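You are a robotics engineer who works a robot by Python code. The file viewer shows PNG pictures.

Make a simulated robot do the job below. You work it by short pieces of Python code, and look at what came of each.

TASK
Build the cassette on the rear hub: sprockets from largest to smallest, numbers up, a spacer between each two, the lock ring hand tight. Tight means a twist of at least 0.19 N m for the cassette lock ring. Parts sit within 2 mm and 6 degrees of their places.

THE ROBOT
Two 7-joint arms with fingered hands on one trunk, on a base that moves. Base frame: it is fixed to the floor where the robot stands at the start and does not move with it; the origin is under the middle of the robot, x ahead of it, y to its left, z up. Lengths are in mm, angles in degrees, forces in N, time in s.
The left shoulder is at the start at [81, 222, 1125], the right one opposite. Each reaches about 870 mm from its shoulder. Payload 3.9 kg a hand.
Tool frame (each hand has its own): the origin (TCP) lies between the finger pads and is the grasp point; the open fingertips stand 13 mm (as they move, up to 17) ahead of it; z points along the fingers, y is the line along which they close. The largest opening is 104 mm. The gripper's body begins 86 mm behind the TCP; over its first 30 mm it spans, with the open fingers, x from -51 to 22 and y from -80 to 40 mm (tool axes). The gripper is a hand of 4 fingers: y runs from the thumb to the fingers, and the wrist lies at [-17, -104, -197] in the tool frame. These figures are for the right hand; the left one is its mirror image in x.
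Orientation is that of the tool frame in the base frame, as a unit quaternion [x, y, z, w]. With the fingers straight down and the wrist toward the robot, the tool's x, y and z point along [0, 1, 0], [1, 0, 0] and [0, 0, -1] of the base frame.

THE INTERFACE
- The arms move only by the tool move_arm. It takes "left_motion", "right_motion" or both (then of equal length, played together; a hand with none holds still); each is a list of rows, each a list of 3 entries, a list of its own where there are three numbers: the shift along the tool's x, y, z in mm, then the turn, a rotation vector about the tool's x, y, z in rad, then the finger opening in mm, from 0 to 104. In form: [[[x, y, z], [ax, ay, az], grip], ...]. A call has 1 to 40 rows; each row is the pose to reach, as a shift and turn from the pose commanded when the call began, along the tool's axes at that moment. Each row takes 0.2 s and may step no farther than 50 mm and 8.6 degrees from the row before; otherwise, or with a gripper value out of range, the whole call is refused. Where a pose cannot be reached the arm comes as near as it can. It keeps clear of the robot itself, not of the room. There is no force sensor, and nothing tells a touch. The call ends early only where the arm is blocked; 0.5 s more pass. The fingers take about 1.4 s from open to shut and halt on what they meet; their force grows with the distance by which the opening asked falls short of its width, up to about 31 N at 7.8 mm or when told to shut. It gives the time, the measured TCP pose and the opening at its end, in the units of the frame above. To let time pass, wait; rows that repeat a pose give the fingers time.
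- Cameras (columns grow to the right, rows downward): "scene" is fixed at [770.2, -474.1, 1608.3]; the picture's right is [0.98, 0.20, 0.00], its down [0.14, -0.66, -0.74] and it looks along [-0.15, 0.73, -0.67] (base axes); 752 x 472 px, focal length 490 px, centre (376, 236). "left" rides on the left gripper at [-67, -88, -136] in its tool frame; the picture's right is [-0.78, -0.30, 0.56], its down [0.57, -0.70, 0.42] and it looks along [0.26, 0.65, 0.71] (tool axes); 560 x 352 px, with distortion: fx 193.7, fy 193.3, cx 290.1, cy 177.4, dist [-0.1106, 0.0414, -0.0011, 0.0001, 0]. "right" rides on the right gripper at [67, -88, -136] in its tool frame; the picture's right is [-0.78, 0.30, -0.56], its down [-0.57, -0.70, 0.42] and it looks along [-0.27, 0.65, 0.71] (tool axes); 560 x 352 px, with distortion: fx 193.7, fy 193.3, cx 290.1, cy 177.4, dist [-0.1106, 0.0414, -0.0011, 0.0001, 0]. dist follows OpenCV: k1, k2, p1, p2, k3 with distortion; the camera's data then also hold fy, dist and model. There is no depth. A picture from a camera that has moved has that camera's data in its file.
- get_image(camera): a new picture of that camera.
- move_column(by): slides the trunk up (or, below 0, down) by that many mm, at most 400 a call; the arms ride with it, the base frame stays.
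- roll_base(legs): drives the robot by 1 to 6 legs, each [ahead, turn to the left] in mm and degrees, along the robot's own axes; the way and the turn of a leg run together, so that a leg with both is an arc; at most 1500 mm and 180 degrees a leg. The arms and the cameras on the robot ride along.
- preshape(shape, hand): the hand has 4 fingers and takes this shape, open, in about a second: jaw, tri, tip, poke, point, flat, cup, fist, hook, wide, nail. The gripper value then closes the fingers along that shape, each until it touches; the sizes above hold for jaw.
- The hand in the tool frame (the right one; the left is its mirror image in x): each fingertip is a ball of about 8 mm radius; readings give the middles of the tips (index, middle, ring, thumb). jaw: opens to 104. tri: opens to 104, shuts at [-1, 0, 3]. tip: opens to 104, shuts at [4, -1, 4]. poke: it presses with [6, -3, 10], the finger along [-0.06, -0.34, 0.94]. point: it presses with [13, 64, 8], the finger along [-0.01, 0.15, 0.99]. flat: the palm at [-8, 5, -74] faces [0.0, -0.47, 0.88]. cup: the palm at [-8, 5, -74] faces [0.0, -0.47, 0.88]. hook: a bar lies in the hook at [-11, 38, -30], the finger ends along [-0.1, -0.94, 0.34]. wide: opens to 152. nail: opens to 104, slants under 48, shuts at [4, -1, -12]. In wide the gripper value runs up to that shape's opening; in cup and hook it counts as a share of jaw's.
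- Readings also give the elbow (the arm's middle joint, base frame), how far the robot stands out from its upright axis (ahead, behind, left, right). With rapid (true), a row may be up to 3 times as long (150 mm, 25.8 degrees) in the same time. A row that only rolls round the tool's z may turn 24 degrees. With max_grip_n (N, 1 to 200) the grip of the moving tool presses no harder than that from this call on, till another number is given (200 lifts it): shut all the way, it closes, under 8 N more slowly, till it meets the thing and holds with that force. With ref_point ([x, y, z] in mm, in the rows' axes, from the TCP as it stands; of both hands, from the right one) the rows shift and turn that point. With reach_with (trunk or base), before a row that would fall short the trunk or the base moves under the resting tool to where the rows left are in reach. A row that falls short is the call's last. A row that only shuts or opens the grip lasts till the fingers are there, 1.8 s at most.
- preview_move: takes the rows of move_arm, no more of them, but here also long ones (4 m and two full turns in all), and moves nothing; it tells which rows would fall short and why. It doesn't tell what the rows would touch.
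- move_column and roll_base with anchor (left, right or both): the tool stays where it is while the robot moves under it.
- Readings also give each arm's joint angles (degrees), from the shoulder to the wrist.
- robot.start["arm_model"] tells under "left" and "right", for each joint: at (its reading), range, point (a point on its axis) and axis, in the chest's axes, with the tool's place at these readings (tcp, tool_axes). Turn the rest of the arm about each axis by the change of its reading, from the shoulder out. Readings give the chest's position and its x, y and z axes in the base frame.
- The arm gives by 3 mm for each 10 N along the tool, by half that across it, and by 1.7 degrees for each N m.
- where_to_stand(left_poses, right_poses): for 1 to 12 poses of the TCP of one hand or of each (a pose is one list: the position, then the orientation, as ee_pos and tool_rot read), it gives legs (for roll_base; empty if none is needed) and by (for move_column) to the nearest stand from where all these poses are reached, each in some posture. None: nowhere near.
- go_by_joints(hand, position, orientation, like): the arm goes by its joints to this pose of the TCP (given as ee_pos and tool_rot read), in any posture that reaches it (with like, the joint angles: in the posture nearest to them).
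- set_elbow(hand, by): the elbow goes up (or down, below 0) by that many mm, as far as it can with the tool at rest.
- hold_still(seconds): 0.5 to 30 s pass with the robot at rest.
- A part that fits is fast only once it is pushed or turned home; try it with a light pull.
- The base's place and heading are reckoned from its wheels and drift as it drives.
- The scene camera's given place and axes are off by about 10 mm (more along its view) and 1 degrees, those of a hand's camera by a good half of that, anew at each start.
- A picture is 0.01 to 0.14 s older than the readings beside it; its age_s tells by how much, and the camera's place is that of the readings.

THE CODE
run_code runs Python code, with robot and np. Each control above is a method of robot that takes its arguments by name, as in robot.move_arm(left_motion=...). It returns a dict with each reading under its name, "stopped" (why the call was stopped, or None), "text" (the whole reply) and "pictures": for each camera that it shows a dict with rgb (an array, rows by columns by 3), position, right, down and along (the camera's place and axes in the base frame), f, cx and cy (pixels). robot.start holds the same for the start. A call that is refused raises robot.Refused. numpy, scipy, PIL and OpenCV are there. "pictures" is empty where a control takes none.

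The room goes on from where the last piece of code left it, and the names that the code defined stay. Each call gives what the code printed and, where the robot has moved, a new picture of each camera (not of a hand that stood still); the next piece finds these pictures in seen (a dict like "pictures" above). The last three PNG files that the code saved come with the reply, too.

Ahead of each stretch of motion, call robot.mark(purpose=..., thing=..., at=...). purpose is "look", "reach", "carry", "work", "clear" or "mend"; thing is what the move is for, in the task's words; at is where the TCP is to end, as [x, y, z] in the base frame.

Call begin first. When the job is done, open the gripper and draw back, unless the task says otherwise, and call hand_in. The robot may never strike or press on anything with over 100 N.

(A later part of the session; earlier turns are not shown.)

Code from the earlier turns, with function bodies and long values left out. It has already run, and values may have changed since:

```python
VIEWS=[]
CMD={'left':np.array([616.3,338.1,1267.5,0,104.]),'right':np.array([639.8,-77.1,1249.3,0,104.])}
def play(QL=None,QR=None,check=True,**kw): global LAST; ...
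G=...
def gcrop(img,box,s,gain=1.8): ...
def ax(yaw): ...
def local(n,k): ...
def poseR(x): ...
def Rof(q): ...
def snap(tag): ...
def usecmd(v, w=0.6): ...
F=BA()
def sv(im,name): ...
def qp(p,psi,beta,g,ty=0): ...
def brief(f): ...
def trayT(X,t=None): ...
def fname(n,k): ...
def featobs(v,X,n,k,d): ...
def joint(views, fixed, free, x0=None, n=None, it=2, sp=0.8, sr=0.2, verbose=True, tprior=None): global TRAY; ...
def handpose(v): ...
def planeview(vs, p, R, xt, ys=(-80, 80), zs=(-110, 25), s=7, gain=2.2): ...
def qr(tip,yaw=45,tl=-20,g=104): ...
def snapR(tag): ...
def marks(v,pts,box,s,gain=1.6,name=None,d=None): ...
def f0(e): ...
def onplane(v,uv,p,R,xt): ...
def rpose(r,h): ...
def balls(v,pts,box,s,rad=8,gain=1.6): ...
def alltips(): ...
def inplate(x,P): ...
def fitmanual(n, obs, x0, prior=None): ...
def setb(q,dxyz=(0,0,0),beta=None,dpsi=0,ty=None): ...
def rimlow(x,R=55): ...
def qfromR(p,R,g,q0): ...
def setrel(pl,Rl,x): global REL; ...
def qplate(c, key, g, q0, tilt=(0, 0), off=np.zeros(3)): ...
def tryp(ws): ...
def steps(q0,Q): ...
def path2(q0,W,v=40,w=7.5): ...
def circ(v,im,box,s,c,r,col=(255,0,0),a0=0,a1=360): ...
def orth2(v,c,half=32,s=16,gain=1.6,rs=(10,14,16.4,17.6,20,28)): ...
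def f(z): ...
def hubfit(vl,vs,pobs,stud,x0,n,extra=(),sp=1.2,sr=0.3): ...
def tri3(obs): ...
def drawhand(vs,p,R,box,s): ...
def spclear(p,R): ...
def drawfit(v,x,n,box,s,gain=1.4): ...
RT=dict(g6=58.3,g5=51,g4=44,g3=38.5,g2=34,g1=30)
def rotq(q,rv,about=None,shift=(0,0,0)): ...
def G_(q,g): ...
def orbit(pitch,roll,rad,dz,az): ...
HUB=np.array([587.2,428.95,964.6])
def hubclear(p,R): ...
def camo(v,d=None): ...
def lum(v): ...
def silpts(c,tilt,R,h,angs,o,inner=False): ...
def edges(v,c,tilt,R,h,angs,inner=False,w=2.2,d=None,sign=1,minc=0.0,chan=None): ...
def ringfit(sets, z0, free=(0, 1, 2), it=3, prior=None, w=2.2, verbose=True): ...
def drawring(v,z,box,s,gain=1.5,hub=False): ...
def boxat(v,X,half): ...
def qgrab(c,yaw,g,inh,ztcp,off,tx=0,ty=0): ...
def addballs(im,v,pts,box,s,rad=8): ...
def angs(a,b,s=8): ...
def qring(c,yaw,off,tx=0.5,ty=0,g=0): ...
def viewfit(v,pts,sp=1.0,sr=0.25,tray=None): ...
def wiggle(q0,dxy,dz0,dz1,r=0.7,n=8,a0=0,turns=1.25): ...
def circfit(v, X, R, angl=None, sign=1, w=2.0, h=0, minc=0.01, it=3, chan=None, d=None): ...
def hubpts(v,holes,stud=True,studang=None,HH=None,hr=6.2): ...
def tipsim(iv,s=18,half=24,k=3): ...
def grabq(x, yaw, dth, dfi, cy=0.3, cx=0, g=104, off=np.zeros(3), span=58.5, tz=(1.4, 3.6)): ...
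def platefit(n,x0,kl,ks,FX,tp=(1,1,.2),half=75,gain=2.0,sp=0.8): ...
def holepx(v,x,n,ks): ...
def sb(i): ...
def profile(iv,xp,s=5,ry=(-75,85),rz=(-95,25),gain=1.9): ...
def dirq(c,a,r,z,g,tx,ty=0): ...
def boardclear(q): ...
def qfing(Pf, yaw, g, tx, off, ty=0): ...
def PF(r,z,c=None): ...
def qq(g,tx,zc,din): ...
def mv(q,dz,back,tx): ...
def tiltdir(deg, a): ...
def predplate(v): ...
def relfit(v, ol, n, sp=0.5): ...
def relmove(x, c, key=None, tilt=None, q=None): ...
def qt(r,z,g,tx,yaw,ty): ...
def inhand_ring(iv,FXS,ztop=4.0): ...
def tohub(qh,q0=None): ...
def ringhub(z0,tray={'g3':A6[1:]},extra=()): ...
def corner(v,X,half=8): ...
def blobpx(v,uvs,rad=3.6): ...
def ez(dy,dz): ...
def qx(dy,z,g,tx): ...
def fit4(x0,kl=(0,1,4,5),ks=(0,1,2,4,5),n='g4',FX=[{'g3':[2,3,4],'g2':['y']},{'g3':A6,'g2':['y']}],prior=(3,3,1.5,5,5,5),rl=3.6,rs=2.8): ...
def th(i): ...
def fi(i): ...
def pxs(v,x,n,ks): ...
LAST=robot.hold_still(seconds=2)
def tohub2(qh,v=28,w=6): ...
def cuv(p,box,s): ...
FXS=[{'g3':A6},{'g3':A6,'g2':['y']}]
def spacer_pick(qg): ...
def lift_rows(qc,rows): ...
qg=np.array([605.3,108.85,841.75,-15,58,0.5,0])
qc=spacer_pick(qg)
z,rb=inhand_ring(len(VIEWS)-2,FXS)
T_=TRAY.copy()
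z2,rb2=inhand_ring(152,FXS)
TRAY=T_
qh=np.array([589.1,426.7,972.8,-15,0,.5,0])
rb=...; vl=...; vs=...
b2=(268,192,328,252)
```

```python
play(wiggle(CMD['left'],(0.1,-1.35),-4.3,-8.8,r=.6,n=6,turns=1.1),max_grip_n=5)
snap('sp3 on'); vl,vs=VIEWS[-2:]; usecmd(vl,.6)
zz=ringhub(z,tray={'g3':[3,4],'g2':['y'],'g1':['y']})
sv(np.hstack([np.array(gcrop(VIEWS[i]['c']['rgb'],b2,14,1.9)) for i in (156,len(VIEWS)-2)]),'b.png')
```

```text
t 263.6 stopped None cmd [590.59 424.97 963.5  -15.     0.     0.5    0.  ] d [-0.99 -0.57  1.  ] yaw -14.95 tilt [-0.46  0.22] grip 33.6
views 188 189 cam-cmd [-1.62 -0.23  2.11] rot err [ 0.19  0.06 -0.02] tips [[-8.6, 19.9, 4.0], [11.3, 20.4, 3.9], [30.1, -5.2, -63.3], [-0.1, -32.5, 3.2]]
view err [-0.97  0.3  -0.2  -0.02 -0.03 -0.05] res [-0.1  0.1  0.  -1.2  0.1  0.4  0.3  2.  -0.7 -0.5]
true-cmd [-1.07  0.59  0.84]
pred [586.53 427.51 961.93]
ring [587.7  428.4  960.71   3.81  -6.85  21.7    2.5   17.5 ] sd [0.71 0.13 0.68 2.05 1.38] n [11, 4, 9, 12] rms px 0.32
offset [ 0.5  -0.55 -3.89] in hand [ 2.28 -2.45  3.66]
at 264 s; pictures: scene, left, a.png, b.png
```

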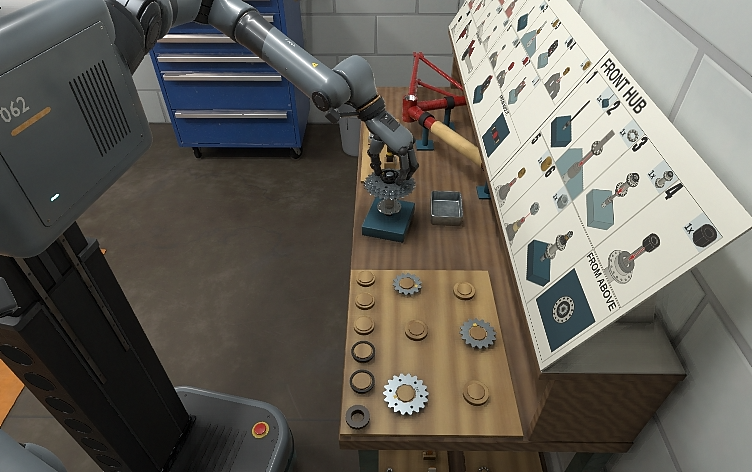

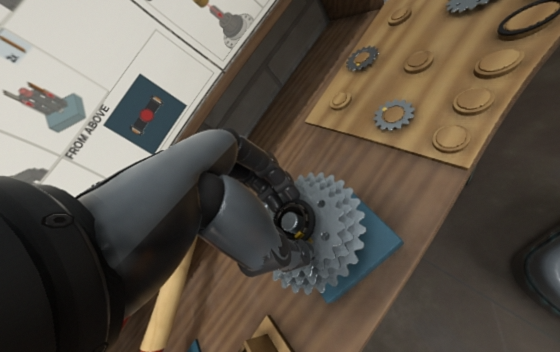

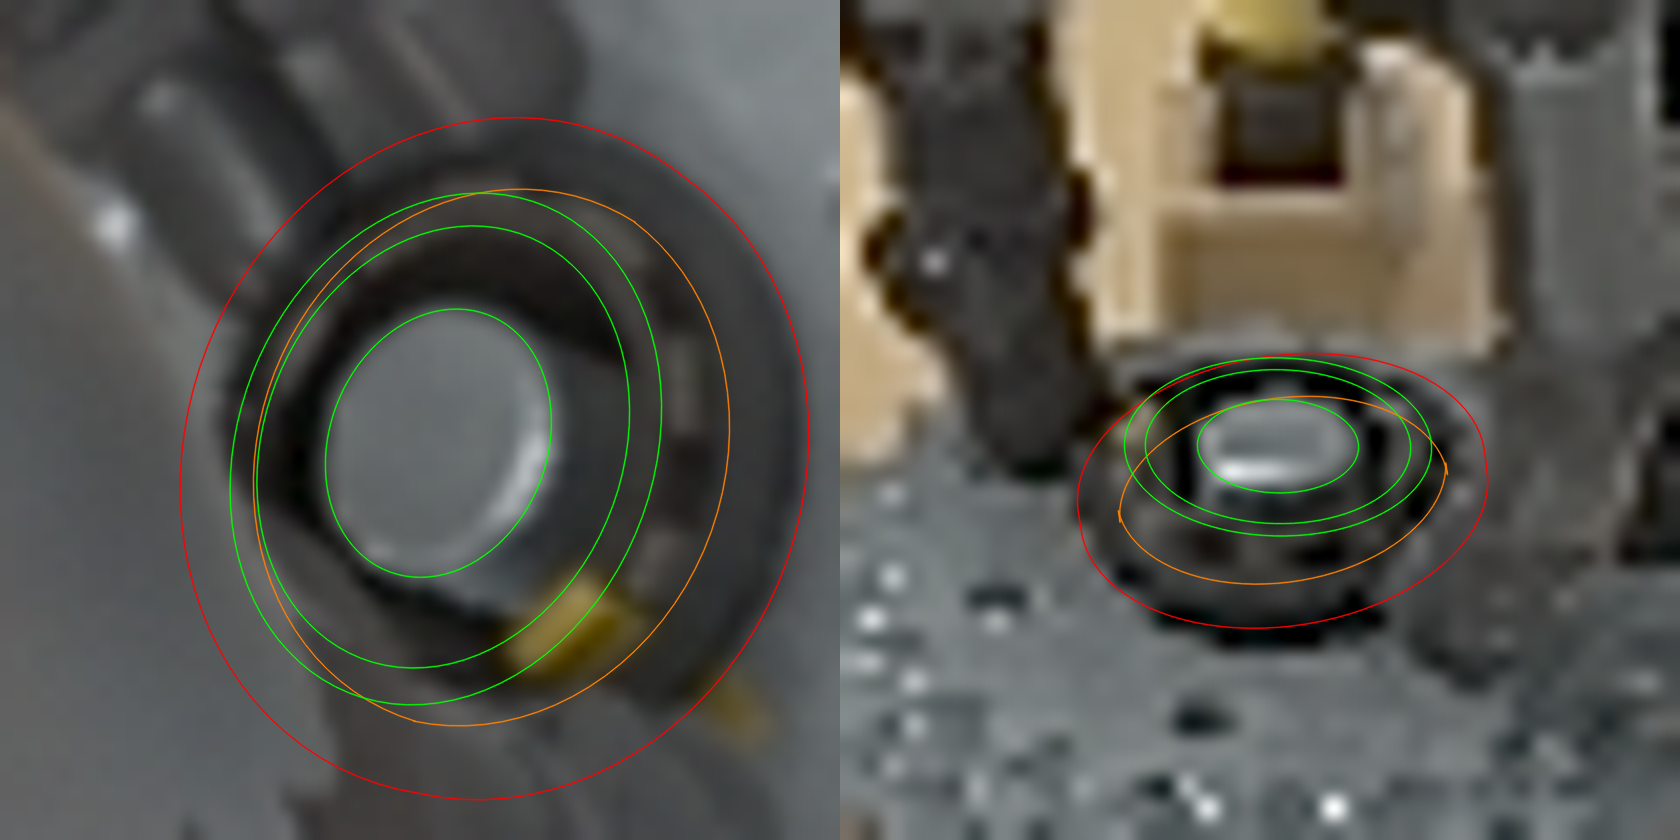

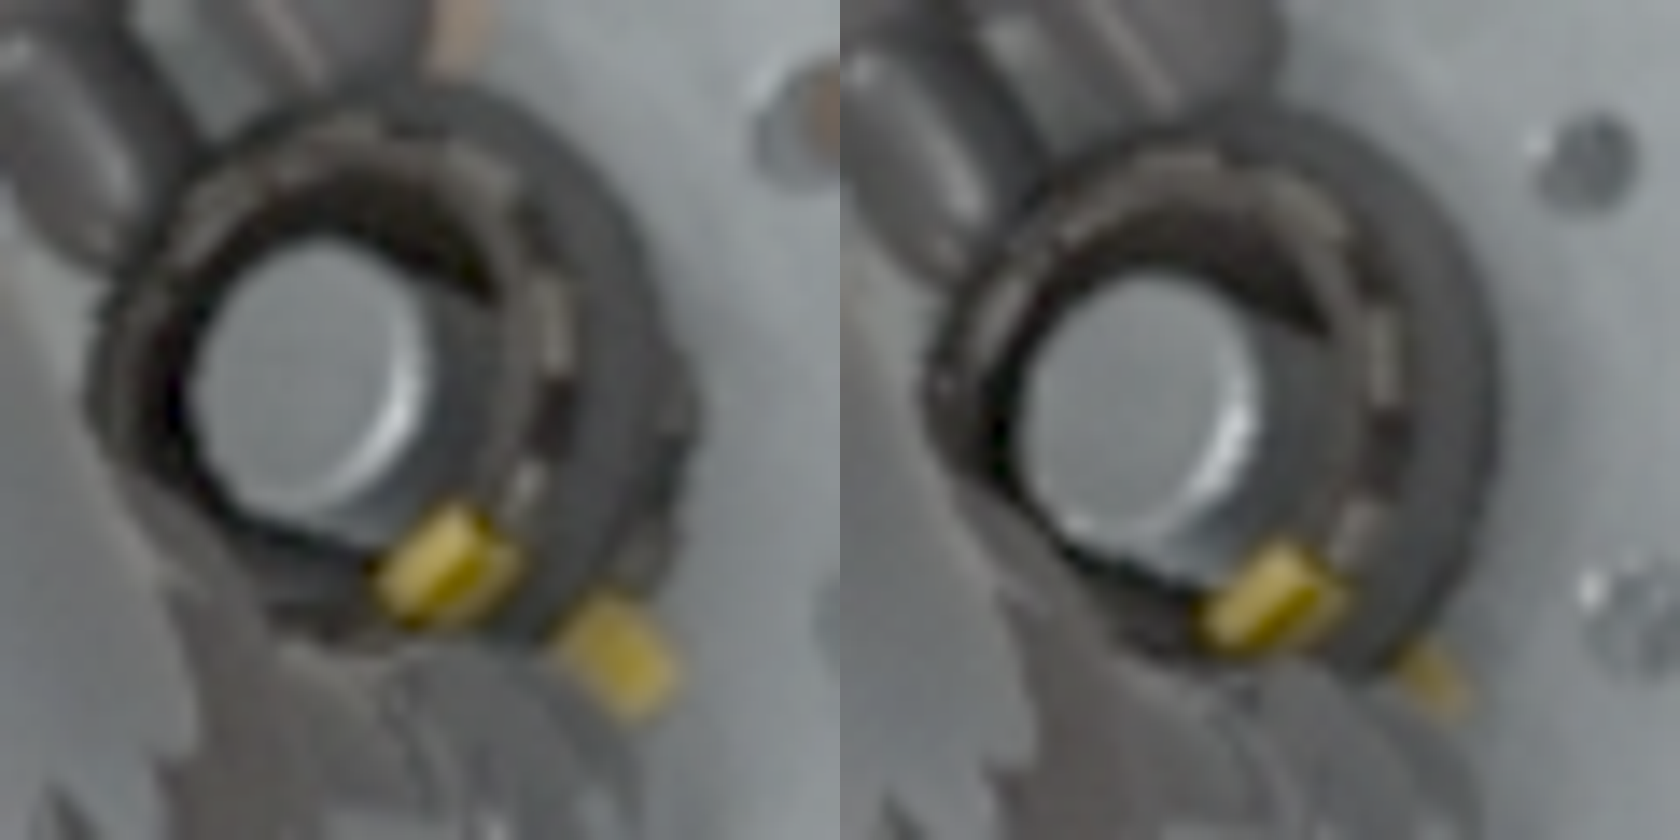

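```python
q0=CMD['left'].copy()
def rel_rows(q0,g1=50,g2=64,up=27):
    a=q0.copy(); a[4]=g1; b=setb(a,(0,0,1.5)); b[4]=(g1+g2)/2; c=setb(a,(0.3,-0.3,12)); c[4]=g2; d=setb(c,(0.7,-0.7,up-12)); return np.array([a,b,c,d])
Q=rel_rows(q0)
robot.mark(purpose='clear',thing='third spacer',at=[float(v) for v in Q[-1][:3]])
play(Q,max_grip_n=5)
snap('sp3 released'); vl,vs=VIEWS[-2:]; usecmd(vl,.6)
c3=trayT(F['g3']); print(c3, F.keys(), G['g3'], RT)
sv(np.hstack([orth2(VIEWS[182],c3,half=45,s=9,rs=(16.4,34,38.5)),orth2(vs,c3,half=45,s=9,gain=1.0,rs=(16.4,34,38.5))]),'a.png')
sv(np.hstack([np.array(gcrop(vl['c']['rgb'],boxat(vl,HUB,40),10,1.9)),np.array(gcrop(vs['c']['rgb'],boxat(vs,HUB,25),16,1.5))]),'b.png')
```

```text
t 265.7 stopped None cmd [591.59 423.97 990.5  -15.    64.     0.5    0.  ] d [-1.49 -0.47  1.  ] yaw -14.95 tilt [-0.37  0.29] grip 64.0
views 190 191 cam-cmd [-1.59 -0.17  0.87] rot err [-0.03  0.08 -0.16] tips [[-9.3, 39.2, 4.7], [10.7, 40.2, 3.6], [30.0, -7.0, -53.7], [0.2, -41.2, 2.9]]
[706.38 -16.64 838.14] dict_keys(['g6', 'y6', 'h60', 'h61', 'h62', 'h63', 'h64', 'h65', 'g5', 'y5', 'h50', 'h51', 'h52', 'h53', 'h54', 'h55', 'g4', 'y4', 'h40', 'h41', 'h42', 'h43', 'h44', 'h45', 'g3', 'y3', 'h30', 'h31', 'h32', 'h33', 'h34', 'h35', 'g2', 'y2', 'g1', 'y1']) {'R': 39.5, 'rh': 27, 'hr': 2.3} {'g6': 58.3, 'g5': 51, 'g4': 44, 'g3': 38.5, 'g2': 34, 'g1': 30}
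at 266 s; pictures: scene, left, a.png, b.png
```

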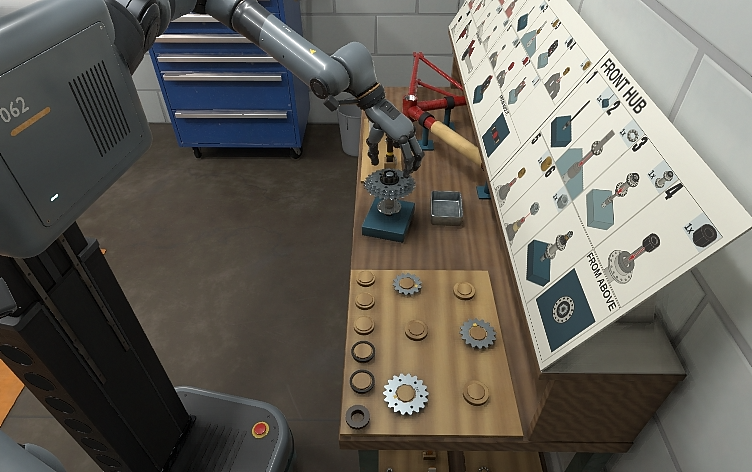

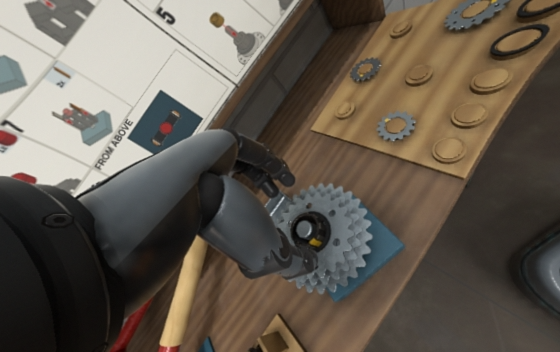

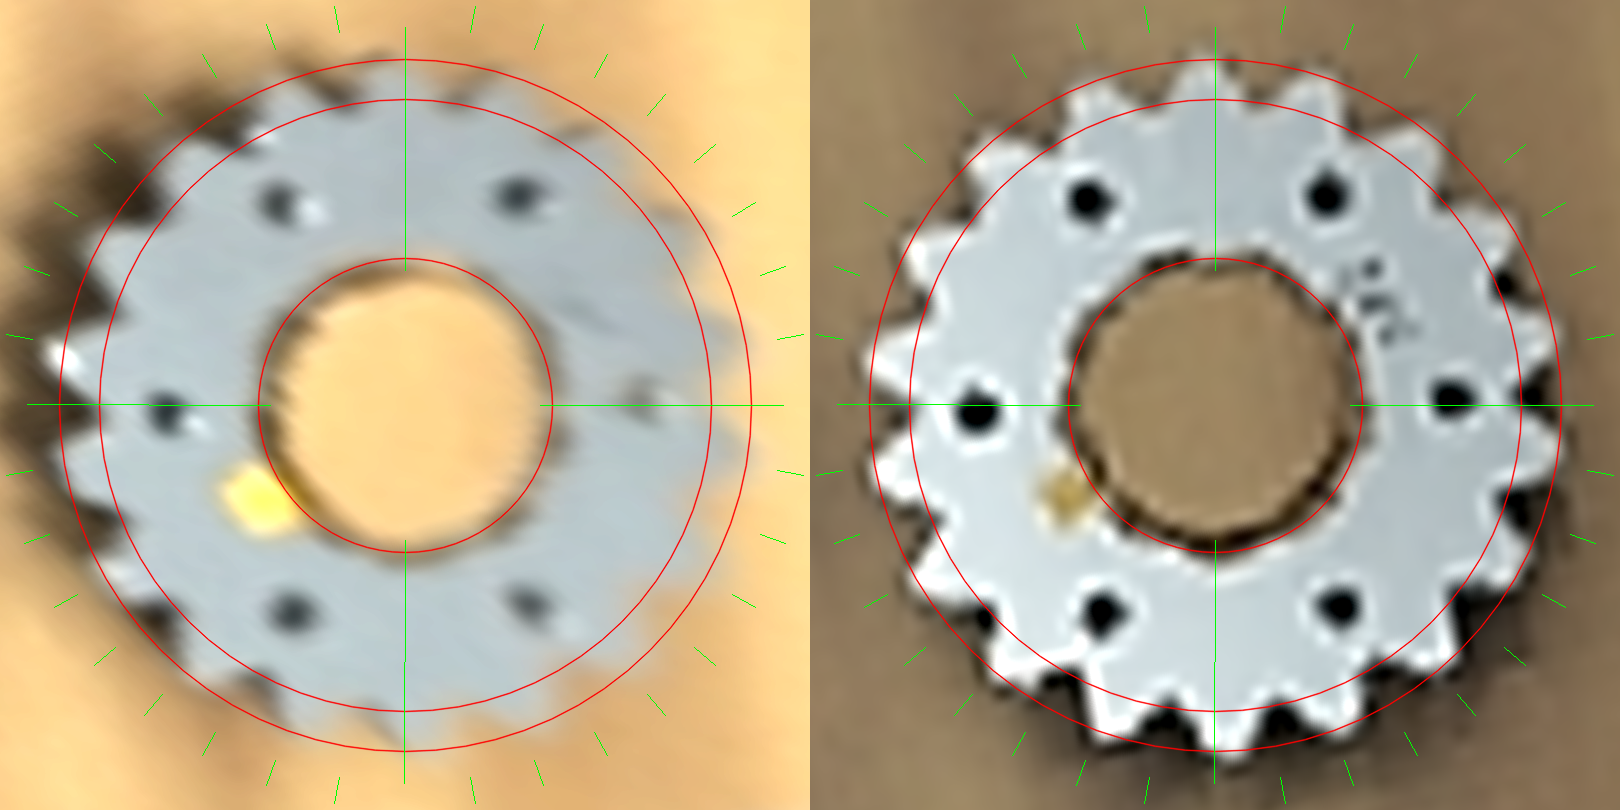

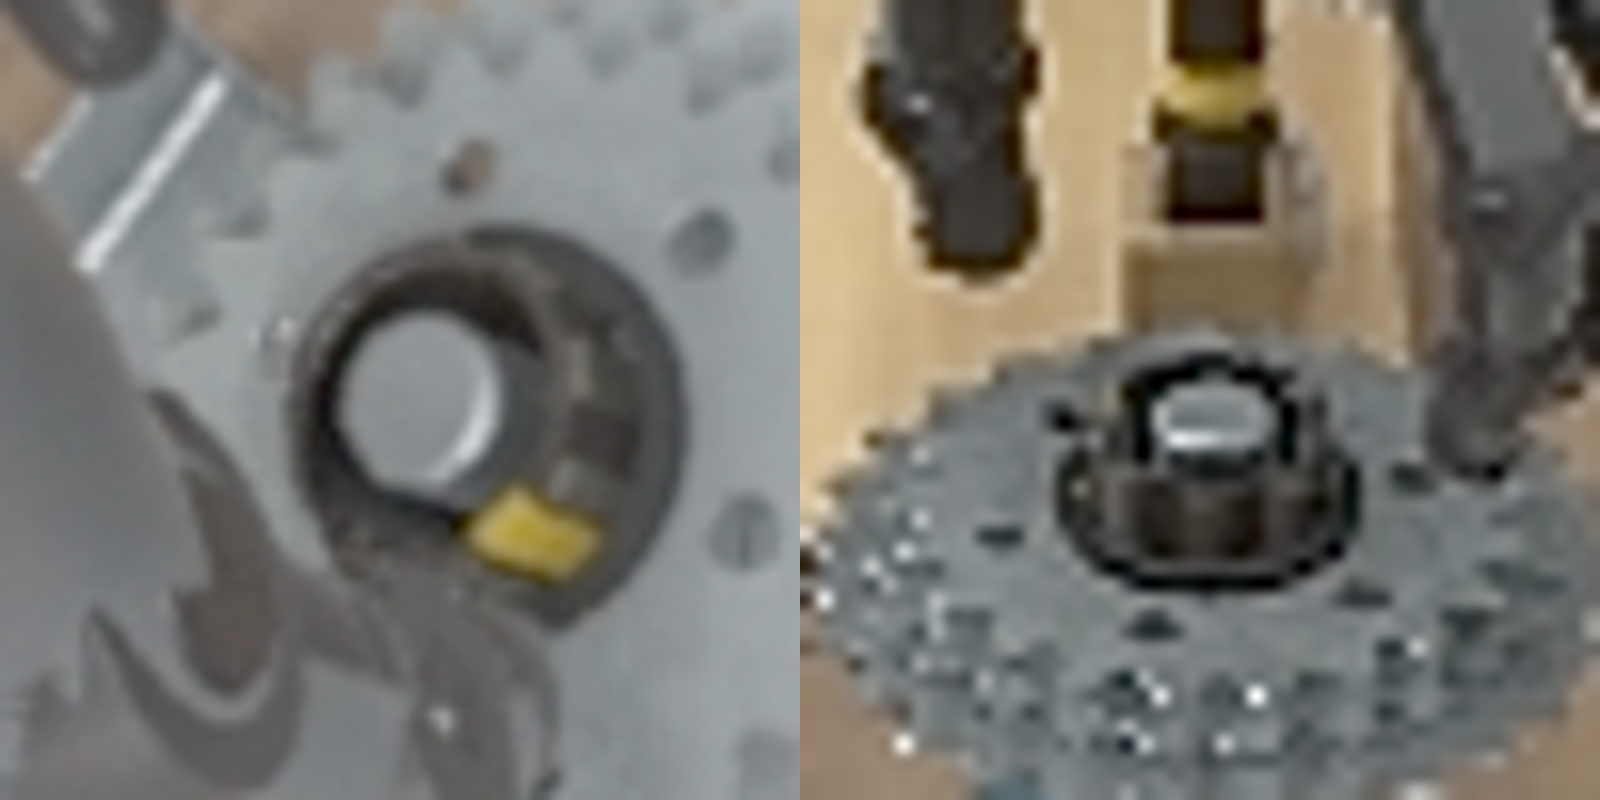

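```python
off=np.array([0.5,-1.3,0.7])
qg=qgrab(c3,21.8,90,(-0.3,9.0),841.7,off,tx=0.7); qh=setb(qg,(0,0,14)); print(qg)
q0=CMD['left']; D=qh-q0
a=q0+D*0.2; a[2]=985; b=q0+D*0.6; b[2]=930; c=q0+D*0.965; c[2]=qh[2]+20
Q=path2(q0,[a,b,c,qh]); print(len(Q),min(boardclear(q) for q in Q))
robot.mark(purpose='reach',thing='fourth sprocket',at=[float(v) for v in qg[:3]])
play(Q,max_grip_n=4.5)
snap('g3 hover'); vl,vs=VIEWS[-2:]; usecmd(vl,.6)
print(LAST['left_joints'] if 'left_joints' in LAST else LAST.keys())
```

```text
[697.41 -18.4  841.    21.8   90.     0.7    0.  ]
14 117
t 269.0 stopped None cmd [697.41 -18.4  855.    21.8   90.     0.7    0.  ] d [-0.71 -1.4   0.8 ] yaw 21.76 tilt [-0.64 -0.12] grip 89.8
views 192 193 cam-cmd [-0.77 -1.91  1.3 ] rot err [-0.02  0.28 -0.08] tips [[-12.2, 52.0, 4.1], [10.7, 52.5, 4.1], [30.0, -7.0, -53.7], [0.4, -53.2, 2.9]]
dict_keys(['stopped', 'text', 'time_s', 'left_ee_pos', 'left_tool_rot', 'left_grip_width', 'left_shape', 'left_fingertips', 'left_joint angles', 'left_elbow', 'right_ee_pos', 'right_tool_rot', 'right_grip_width', 'right_shape', 'right_fingertips', 'right_joint angles', 'right_elbow', "left joints allow a turn about the tool's z of", 'trunk travel left (down, up)', 'robot x, y, heading', 'stands out', 'chest position', 'chest axes', 'pictures'])
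at 269 s; pictures: scene, left
```

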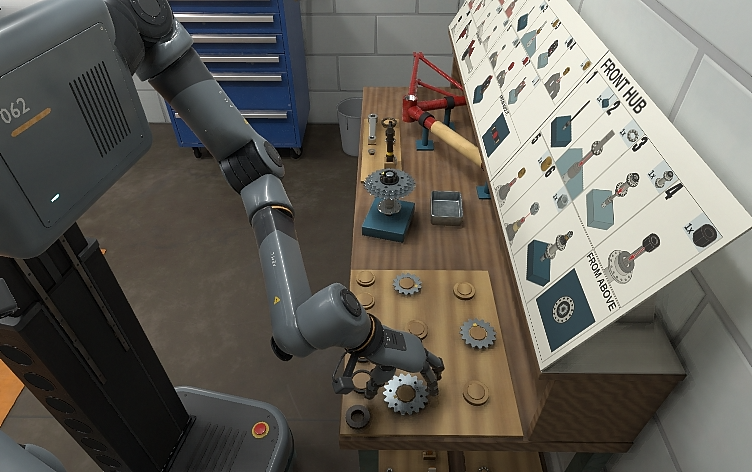

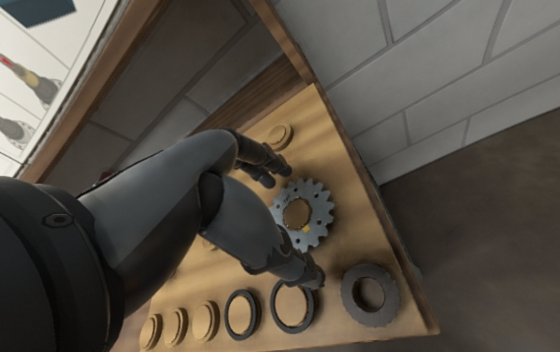

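```python
x3=np.r_[c3,-148.2,0,0]
bx=boxat(vl,c3,50)
sv(drawfit(vl,x3,'g3',bx,9,2.0),'b.png')
joint([vl,vs],[{'g3':[0,1,2,3,'y']},{'g3':[0,1,2,3,4,5],'g2':['y'],'g1':['y']}],None,tprior=np.array([.5,.5,.05]),sp=1.5,sr=.25,it=3)
pl,Rl=handpose(vl); c3=trayT(F['g3']); x3[:3]=c3
print('true-cmd',pl-CMD['left'][:3],'in hand',Rl.T@(c3-pl),'normal',np.degrees(Rl.T[:2,2]))
sv(np.hstack([drawfit(vl,x3,'g3',bx,8,2.0),drawfit(vs,x3,'g3',boxat(vs,c3,40),10,1.2)]),'a.png')
for iv in (158,168,170,172,174):
    v=VIEWS[iv]; p_,R_=handpose(v); print(v['tag'],v['cmd'],'true-cmd',p_-v['cmd'][:3],'peg in hand',R_.T@(trayT(F['g4'])-p_),np.degrees(R_.T[:2,2]),v['r']['left_fingertips'])
```

```text
tray [-1.86  1.36 -0.1 ] rms 0.31 bad [(1, 'g1', 'y', array([1.2, 0.6]))]
 view err [ 0.9  -1.71 -1.49  0.17  0.1  -0.08]
true-cmd [ 0.24 -3.15  1.29] in hand [ 1.07 10.   18.04] normal [ 0.11 -0.58]
g4 hover [697.26 117.6  855.8   41.3  104.     1.     0.  ] true-cmd [ 1.6  -3.31  0.94] peg in hand [ 3.    6.6  18.49] [-0.22 -0.86] [[-12.0, 57.9, 2.5], [10.8, 59.2, 3.6], [29.8, -7.0, -53.7], [-0.8, -60.0, 1.0]]
g4 closed2 [692.56 117.2  841.    41.3    0.     0.7    0.  ] true-cmd [ 1.83 -2.72  0.68] peg in hand [-0.18  9.58  3.49] [ 0.11 -0.27] [[-10.9, 55.6, 3.2], [10.3, 54.8, 3.4], [29.8, -6.9, -59.8], [-0.2, -42.8, 3.1]]
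g4 test2 [693.83 118.32 844.    41.3    0.     0.7    0.  ] true-cmd [ 1.46 -2.43 -0.17] peg in hand [-0.66  8.01  5.59] [ 0.14 -0.65] [[-10.9, 55.6, 3.2], [10.9, 55.1, 3.4], [29.2, -6.0, -61.7], [-0.2, -42.8, 3.1]]
g4 test3 [693.83 118.32 847.    41.3    0.     0.7    0.  ] true-cmd [ 0.54 -0.37  0.31] peg in hand [-2.81  7.39  9.07] [ 0.01 -0.72] [[-10.9, 55.6, 3.2], [10.9, 55.1, 3.4], [29.2, -6.0, -61.7], [-0.2, -42.8, 3.1]]
g4 test4 [693.83 118.32 847.    41.3    0.     0.7    0.  ] true-cmd [ 1.75 -2.44 -0.33] peg in hand [-0.44  7.83  8.44] [-0.03 -0.64] [[-10.9, 55.6, 3.2], [10.9, 55.1, 3.4], [29.2, -6.0, -61.7], [-0.2, -42.8, 3.1]]
at 269 s; pictures: b.png, a.png
```

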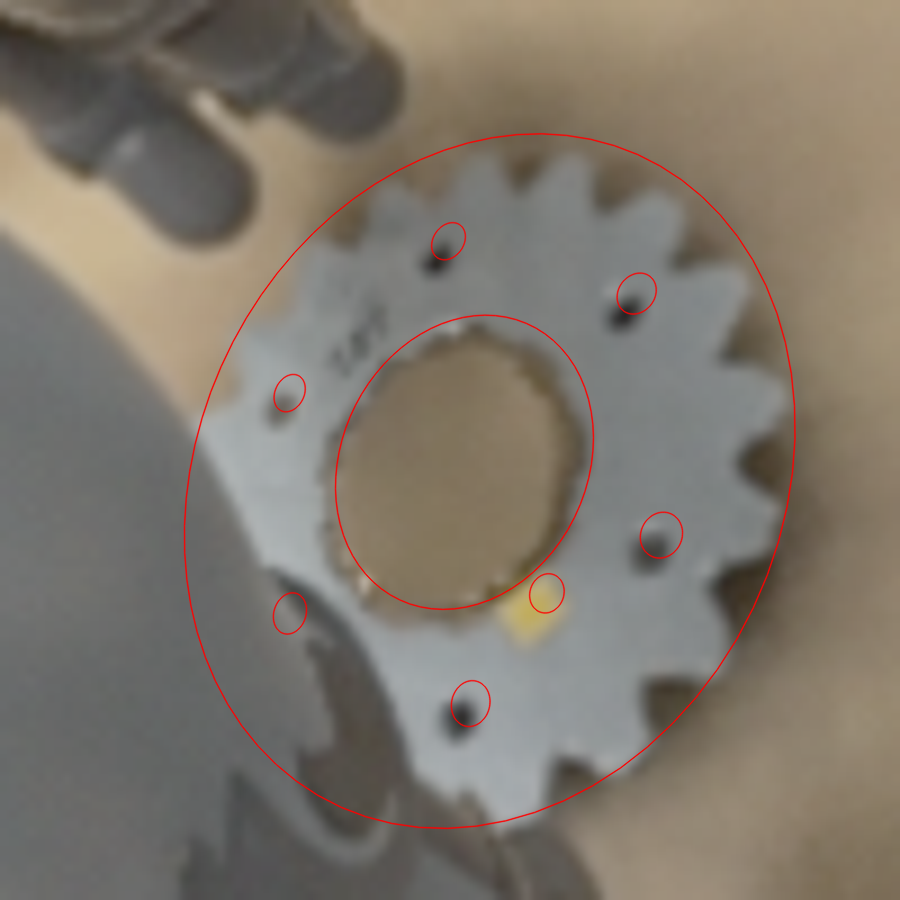

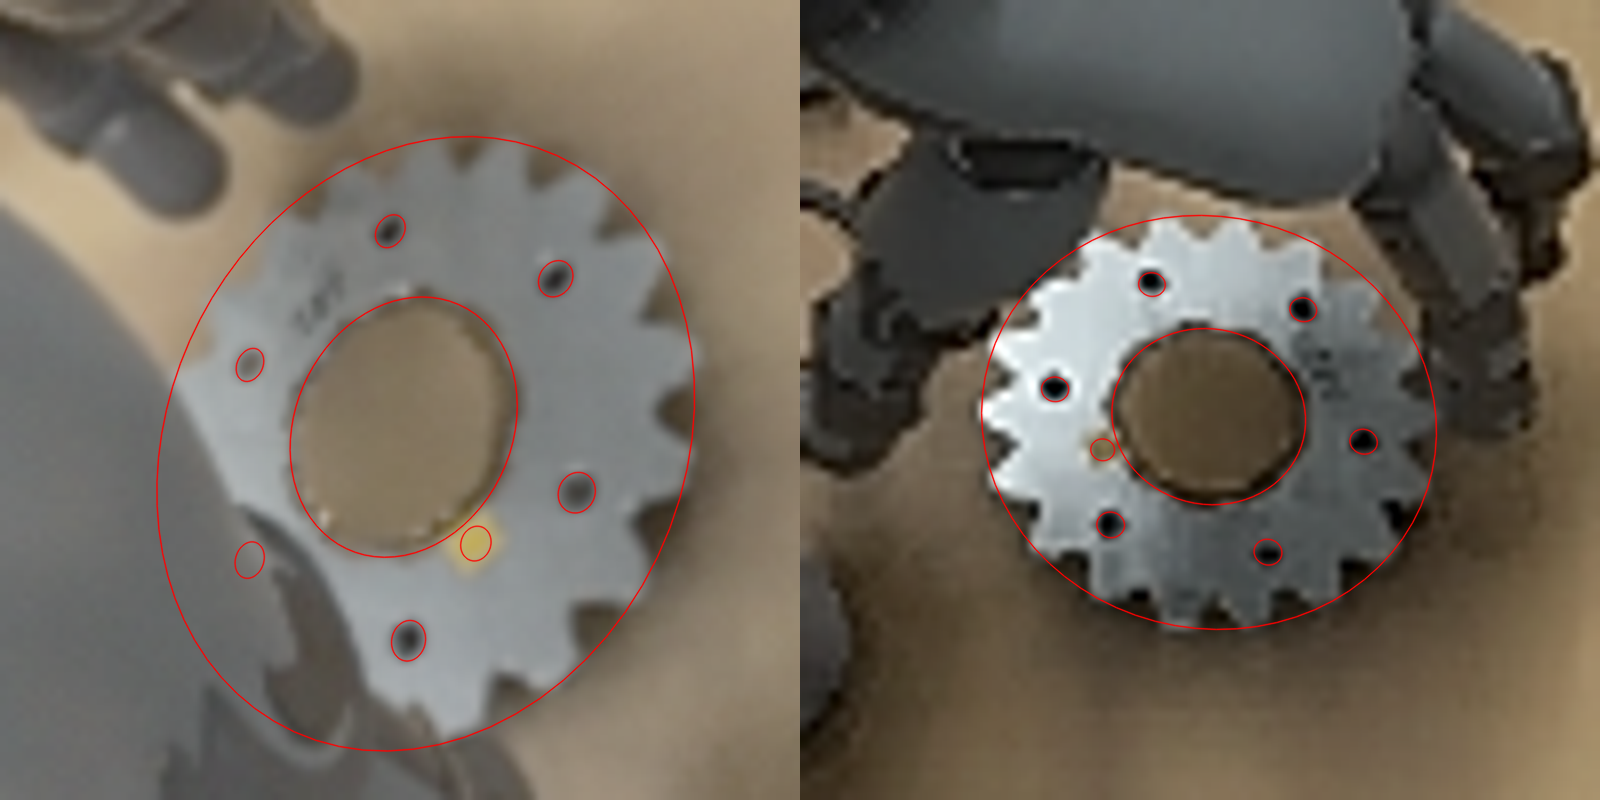

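```python
q0=CMD['left'].copy(); xh,yh=ax(21.8)
qg=setb(q0,xh*1.25+yh*1.4); qg[2]=840.7; qg[4]=93
Q=[q0+(qg-q0)*u for u in (0.35,0.8,1,1)]
Q[0][:2]=q0[:2]+(qg-q0)[:2]*.7; Q[1][:2]=qg[:2]; Q[0][4]=Q[1][4]=93
qc=qg.copy(); qc[4]=0
play(np.array(Q+[qc,qc]),max_grip_n=4.5)
snap('g3 closed'); vl,vs=VIEWS[-2:]; usecmd(vl,.6)
x=fit4(x3,kl=(0,1,2,5),ks=(0,1,2,5),n='g3',FX=[{},{'g2':['y'],'g1':['y']}])
```

```text
t 271.6 stopped None cmd [698.24 -16.72 840.7   21.8    0.     0.7    0.  ] d [0.66 1.52 1.  ] yaw 21.86 tilt [-0.41  0.  ] grip 69.3
views 194 195 cam-cmd [ 0.19 -0.83  2.01] rot err [-0.21  0.21 -0.02] tips [[-11.2, 44.5, 3.5], [10.6, 43.8, 4.1], [29.5, -7.0, -60.0], [-0.1, -42.5, 2.8]]
plate [ 704.47  -16.89  840.23 -153.6    11.05  -14.88] sd [0.17 0.25 0.43 0.44 1.36 0.97] 1.3 
true-cmd [-0.55 -0.04  0.24] in hand [-2.64  6.25  0.65] normal [ -4.44 -18.07] peg [705.9  -17.07 838.14] 
 [[  36.7    7.2  -14.1]
 [  36.6   41.7  -16.1]
 [  47.1 -161.9   13.1]]
at 272 s; pictures: scene, left, a.png
```

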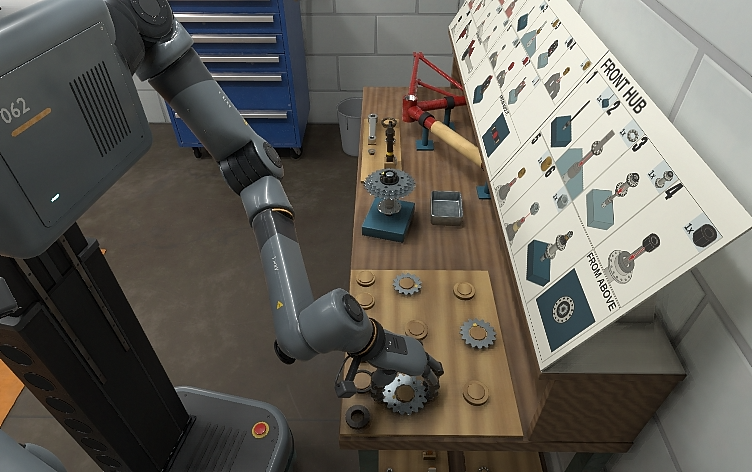

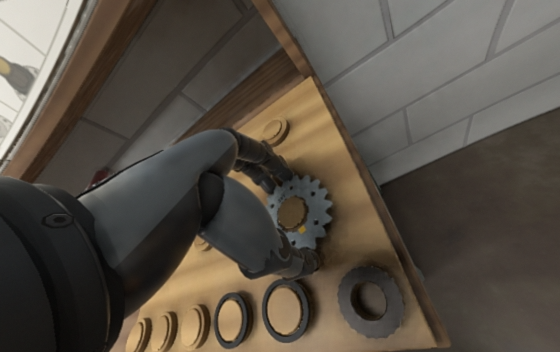

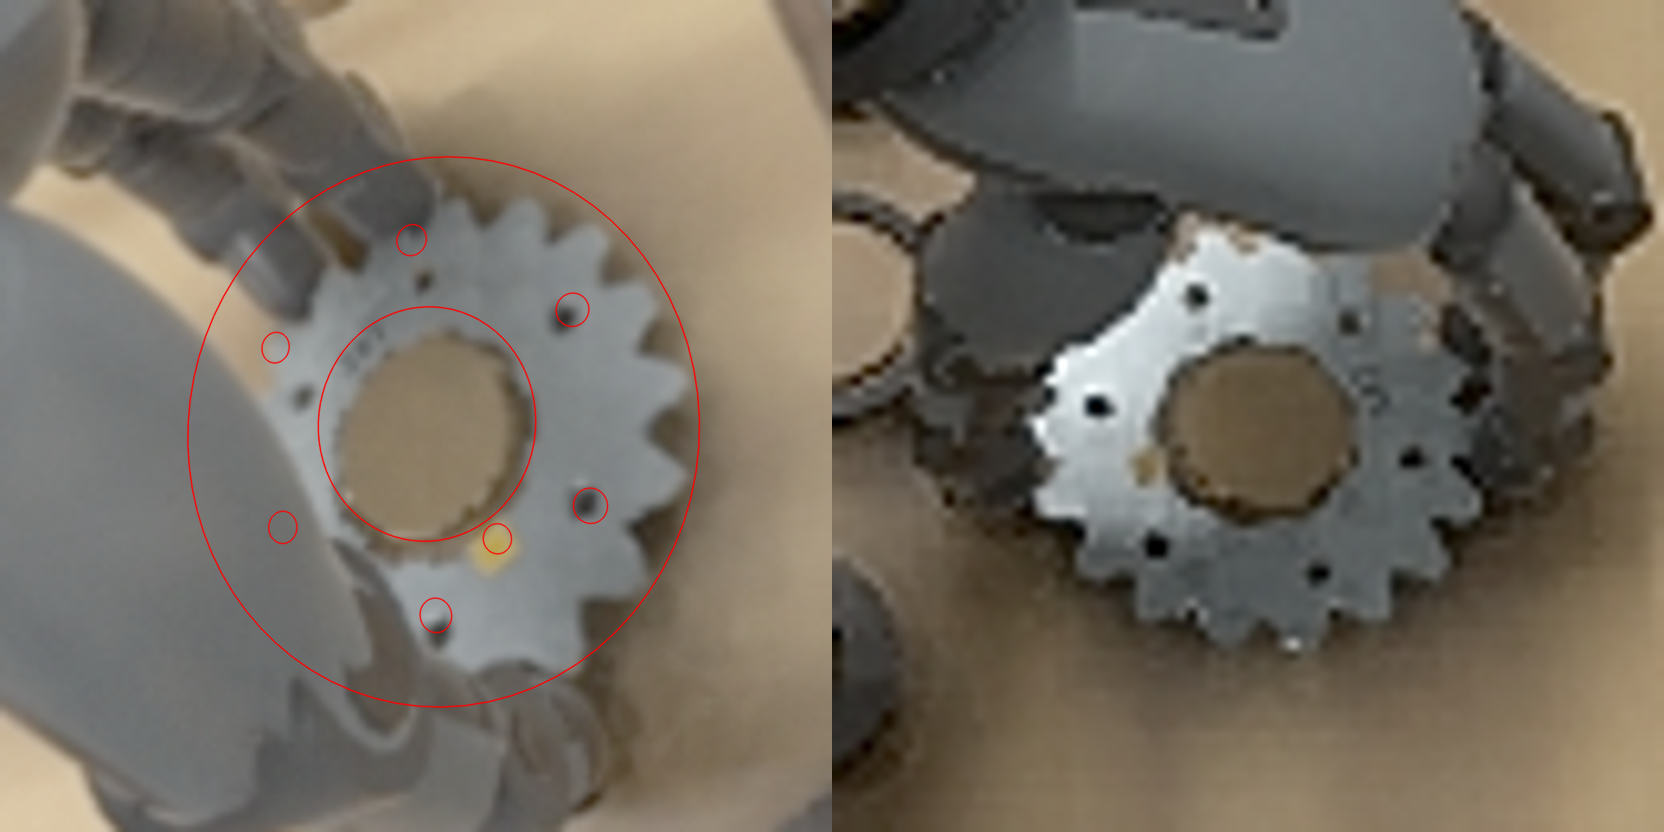

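```python
bx=boxat(vl,x[:3],65)
man={0:(588,503),1:(565,318),2:(423,280),3:(302,398),5:(438,635)}
P3={k:blobpx(vl,[cuv(p,bx,6.4)],2.6)[0] for k,p in man.items()}; print(P3)
bxs=boxat(vs,x[:3],41)
mans={5:(1097,405),0:(1157,545),1:(1318,573),2:(1412,458),3:(1349,321),4:(1197,295)}
S3={k:blobpx(vs,[cuv((p[0]-832,p[1]),bxs,10.15)],2.4)[0] for k,p in mans.items()}
xs,sd,rms=fitmanual('g3',[(vs,k,u) for k,u in S3.items()],x3,prior=np.array([3,3,.3,5,2,2])); print('scene',xs,sd,rms)
vl.pop('d',None)
viewfit(vl,[(xs[:3]+poseR(np.r_[xs[:4],0,0])@local('g3',k),u,.25) for k,u in P3.items()],sp=2.5,sr=.4)
pl,Rl=handpose(vl); print('true-cmd',pl-CMD['left'][:3],'in hand',Rl.T@(xs[:3]-pl),'normal',np.degrees(Rl.T[:2,2]))
sv(np.hstack([drawfit(vl,xs,'g3',bx,6.4,2.0),drawfit(vs,xs,'g3',bxs,10.15,1.4)]),'a.png')
```

```text
{0: array([315.85, 222.31]), 1: array([312.47, 193.45]), 2: array([290.86, 187.55]), 3: array([271.9 , 205.63]), 5: array([293.07, 242.7 ])}
scene [ 704.78  -17.82  838.15 -147.63    0.74   -0.21] [0.17 0.26 0.3  0.49 0.93 1.14] 0.07321850326399061
view err [ 0.4  -2.89 -0.38  0.19  0.15  0.02] res [-0.6  0.   1.1 -0.2 -0.8 -0.2  0.6  0.3 -0.1  0.1]
true-cmd [ 2.33 -1.81  1.4 ] in hand [-0.9   4.2   3.92] normal [ 0.06 -0.43]
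at 272 s; pictures: a.png
```

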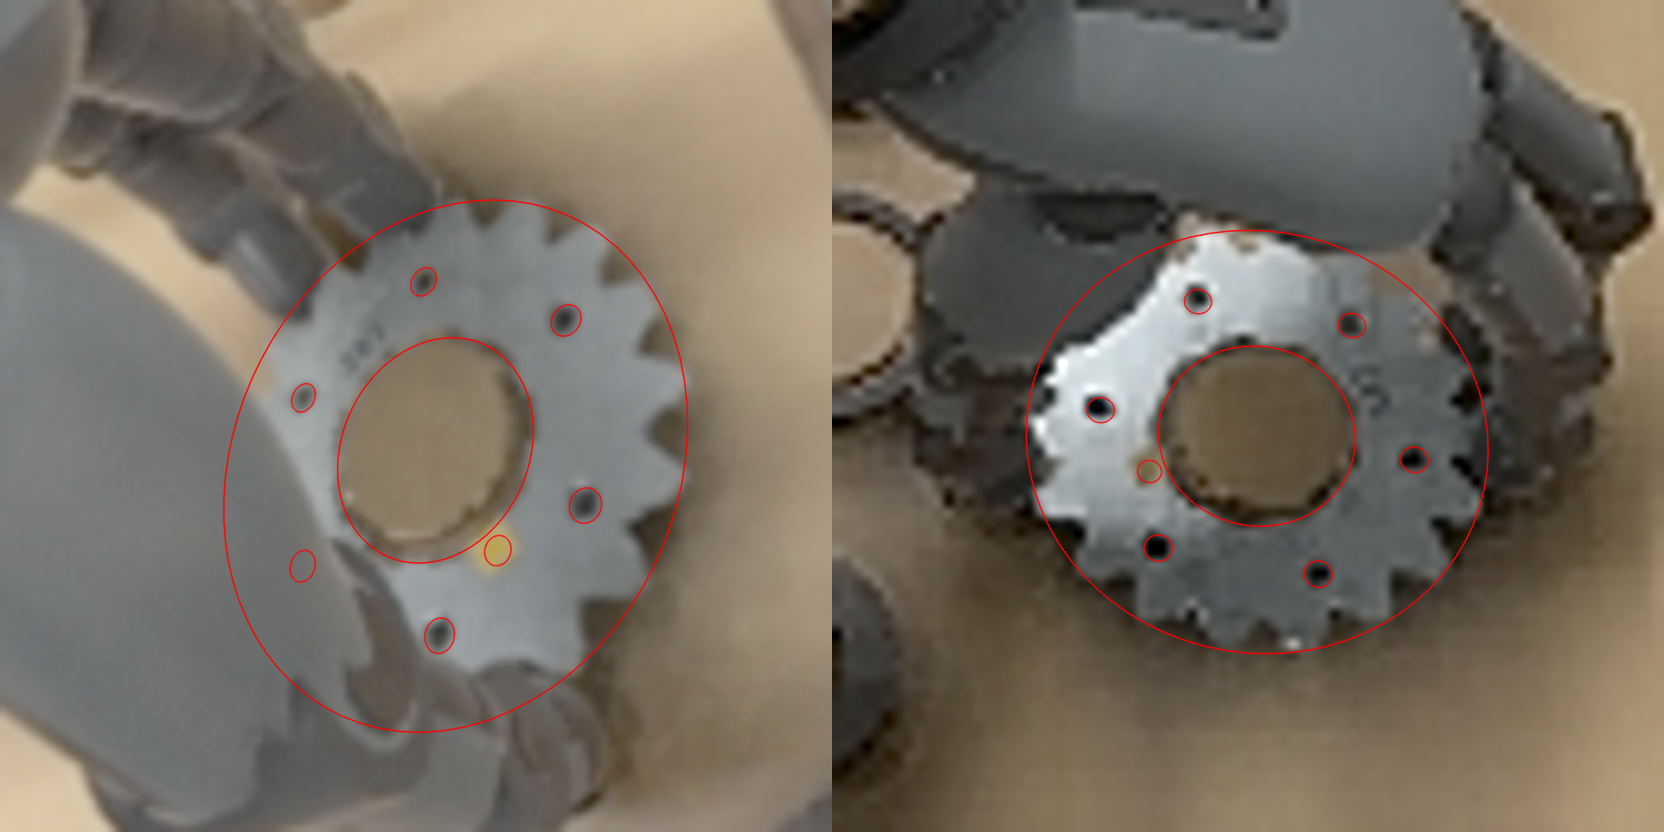

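```python
robot.mark(purpose='carry',thing='fourth sprocket',at=[583.0,430.0,966.0])
play(lift_rows(qc,[(1.4,.2),(2.6,.4),(2.9,.9),(2.9,1.8),(2.8,3.2)]),max_grip_n=4.5)
snap('g3 test'); vl,vs=VIEWS[-2:]; usecmd(vl,.6)
P3b={k:blobpx(vl,[u],2.6)[0] for k,u in P3.items()}; print({k:np.round(P3b[k]-P3[k],2) for k in P3})
S3b={k:blobpx(vs,[u+[0.3,-1]],2.4)[0] for k,u in S3.items()}; print({k:np.round(S3b[k]-S3[k],2) for k in S3})
sv(np.hstack([np.array(gcrop(vl['c']['rgb'],bx,6.4,2.0)),np.array(gcrop(vs['c']['rgb'],bxs,10.15,1.4))]),'a.png')
```

```text
t 273.0 stopped None cmd [700.84 -15.68 843.9   21.8    0.     0.7    0.  ] d [-0.24  0.58 -1.7 ] yaw 21.76 tilt [-0.73 -0.06] grip 68.6
views 196 197 cam-cmd [-1.4  -1.29 -0.94] rot err [0.06 0.1  0.11] tips [[-10.3, 43.7, 3.6], [10.6, 43.8, 4.1], [30.6, -6.0, -62.1], [-0.1, -42.5, 2.8]]
{0: array([0.46, 0.81]), 1: array([0.36, 0.68]), 2: array([0.08, 0.17]), 3: array([0.34, 0.72]), 5: array([0.98, 0.91])}
{5: array([ 0.06, -0.44]), 0: array([ 0.09, -0.53]), 1: array([ 0.06, -0.8 ]), 2: array([ 0.05, -0.82]), 3: array([ 0.27, -0.5 ]), 4: array([ 0.03, -0.37])}
at 273 s; pictures: scene, a.png
```

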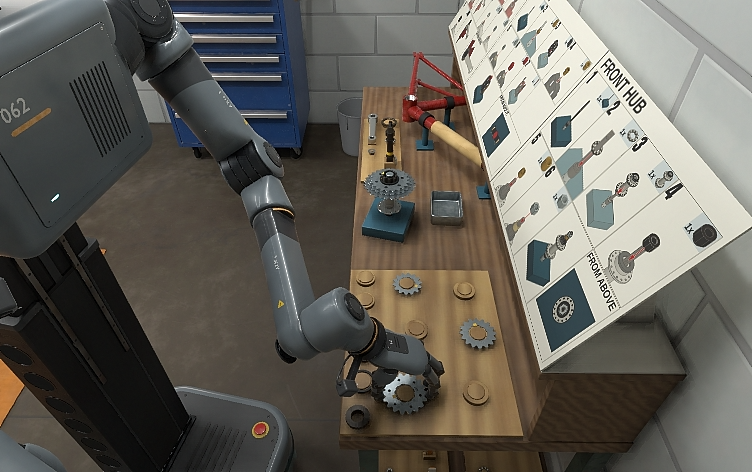

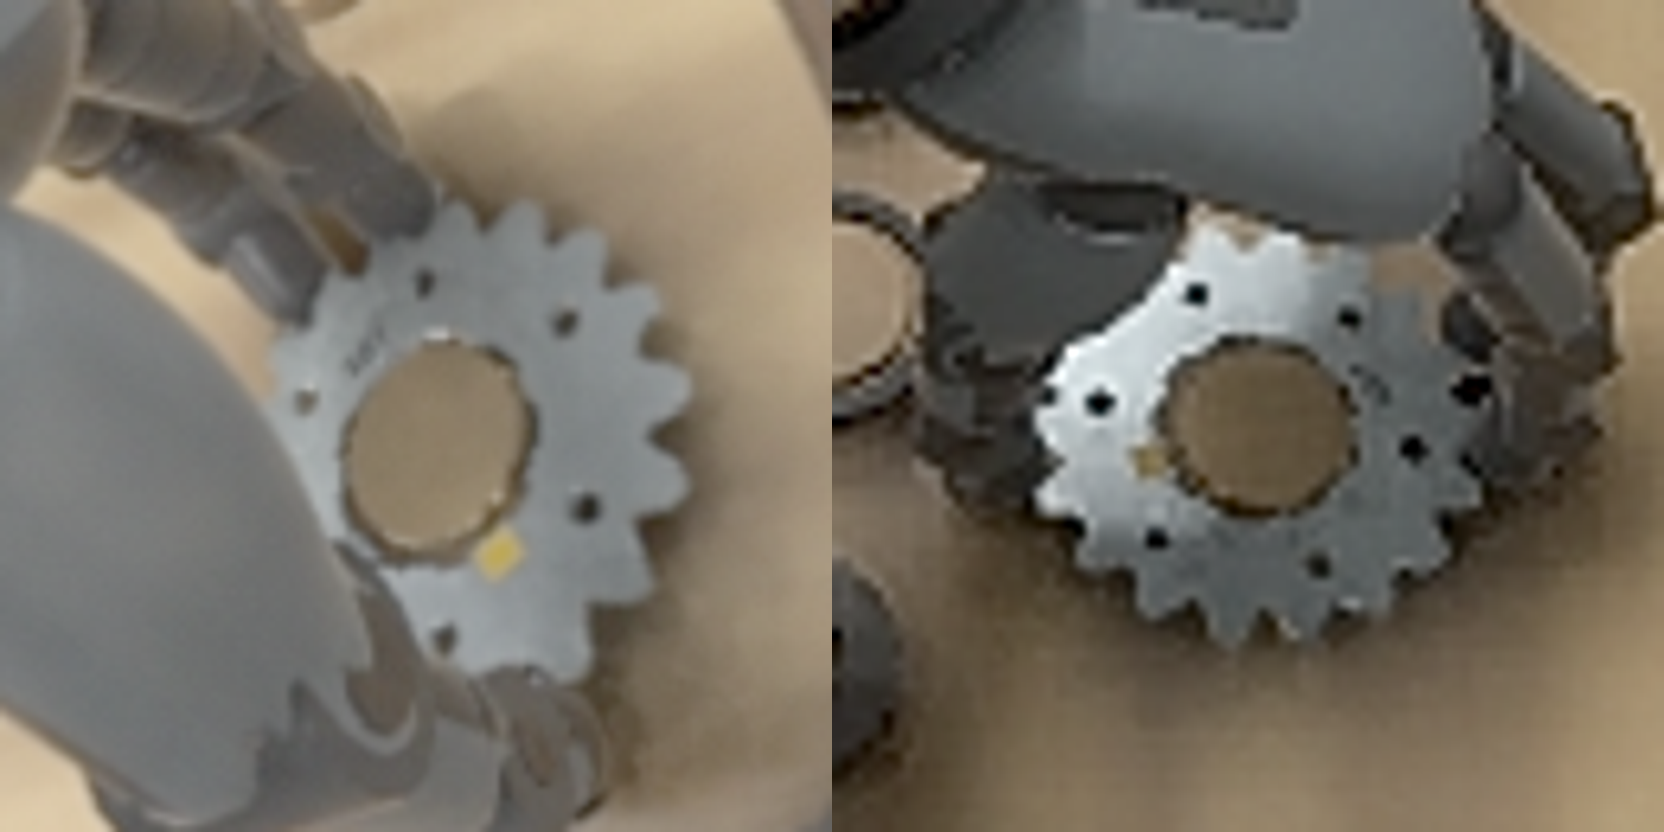

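```python
q0=CMD['left'].copy()
play(lift_rows(q0,[(0,1),(0,2.5),(0,4.5),(0,7)]),max_grip_n=4.5)
snap('g3 lifted'); vl,vs=VIEWS[-2:]; usecmd(vl,.6)
P3c={k:blobpx(vl,[u],2.6)[0] for k,u in P3b.items()}; print({k:np.round(P3c[k]-P3b[k],2) for k in P3})
S3c={k:blobpx(vs,[u+[0.3,-2.3]],2.4)[0] for k,u in S3b.items()}; print({k:np.round(S3c[k]-S3b[k],2) for k in S3})
sv(np.hstack([np.array(gcrop(vl['c']['rgb'],bx,6.4,2.0)),np.array(gcrop(vs['c']['rgb'],bxs,10.15,1.4))]),'a.png')
```

```text
t 274.2 stopped None cmd [700.84 -15.68 850.9   21.8    0.     0.7    0.  ] d [0.36 0.58 0.9 ] yaw 21.76 tilt [-0.73 -0.06] grip 68.6
views 198 199 cam-cmd [-0.7  0.3  1.2] rot err [-0.03  0.11  0.12] tips [[-10.3, 43.7, 3.6], [10.6, 43.8, 4.1], [30.6, -6.0, -62.1], [-0.1, -42.5, 2.8]]
{0: array([-0.29, -0.09]), 1: array([-0.18, -0.01]), 2: array([-0.  , -0.16]), 3: array([-0.52, -0.08]), 5: array([ 0.06, -0.08])}
{5: array([ 0.33, -3.32]), 0: array([ 0.4 , -2.98]), 1: array([ 0.56, -3.21]), 2: array([ 0.64, -2.96]), 3: array([ 1.41, -3.3 ]), 4: array([ 0.5 , -3.06])}
at 274 s; pictures: scene, left, a.png
```

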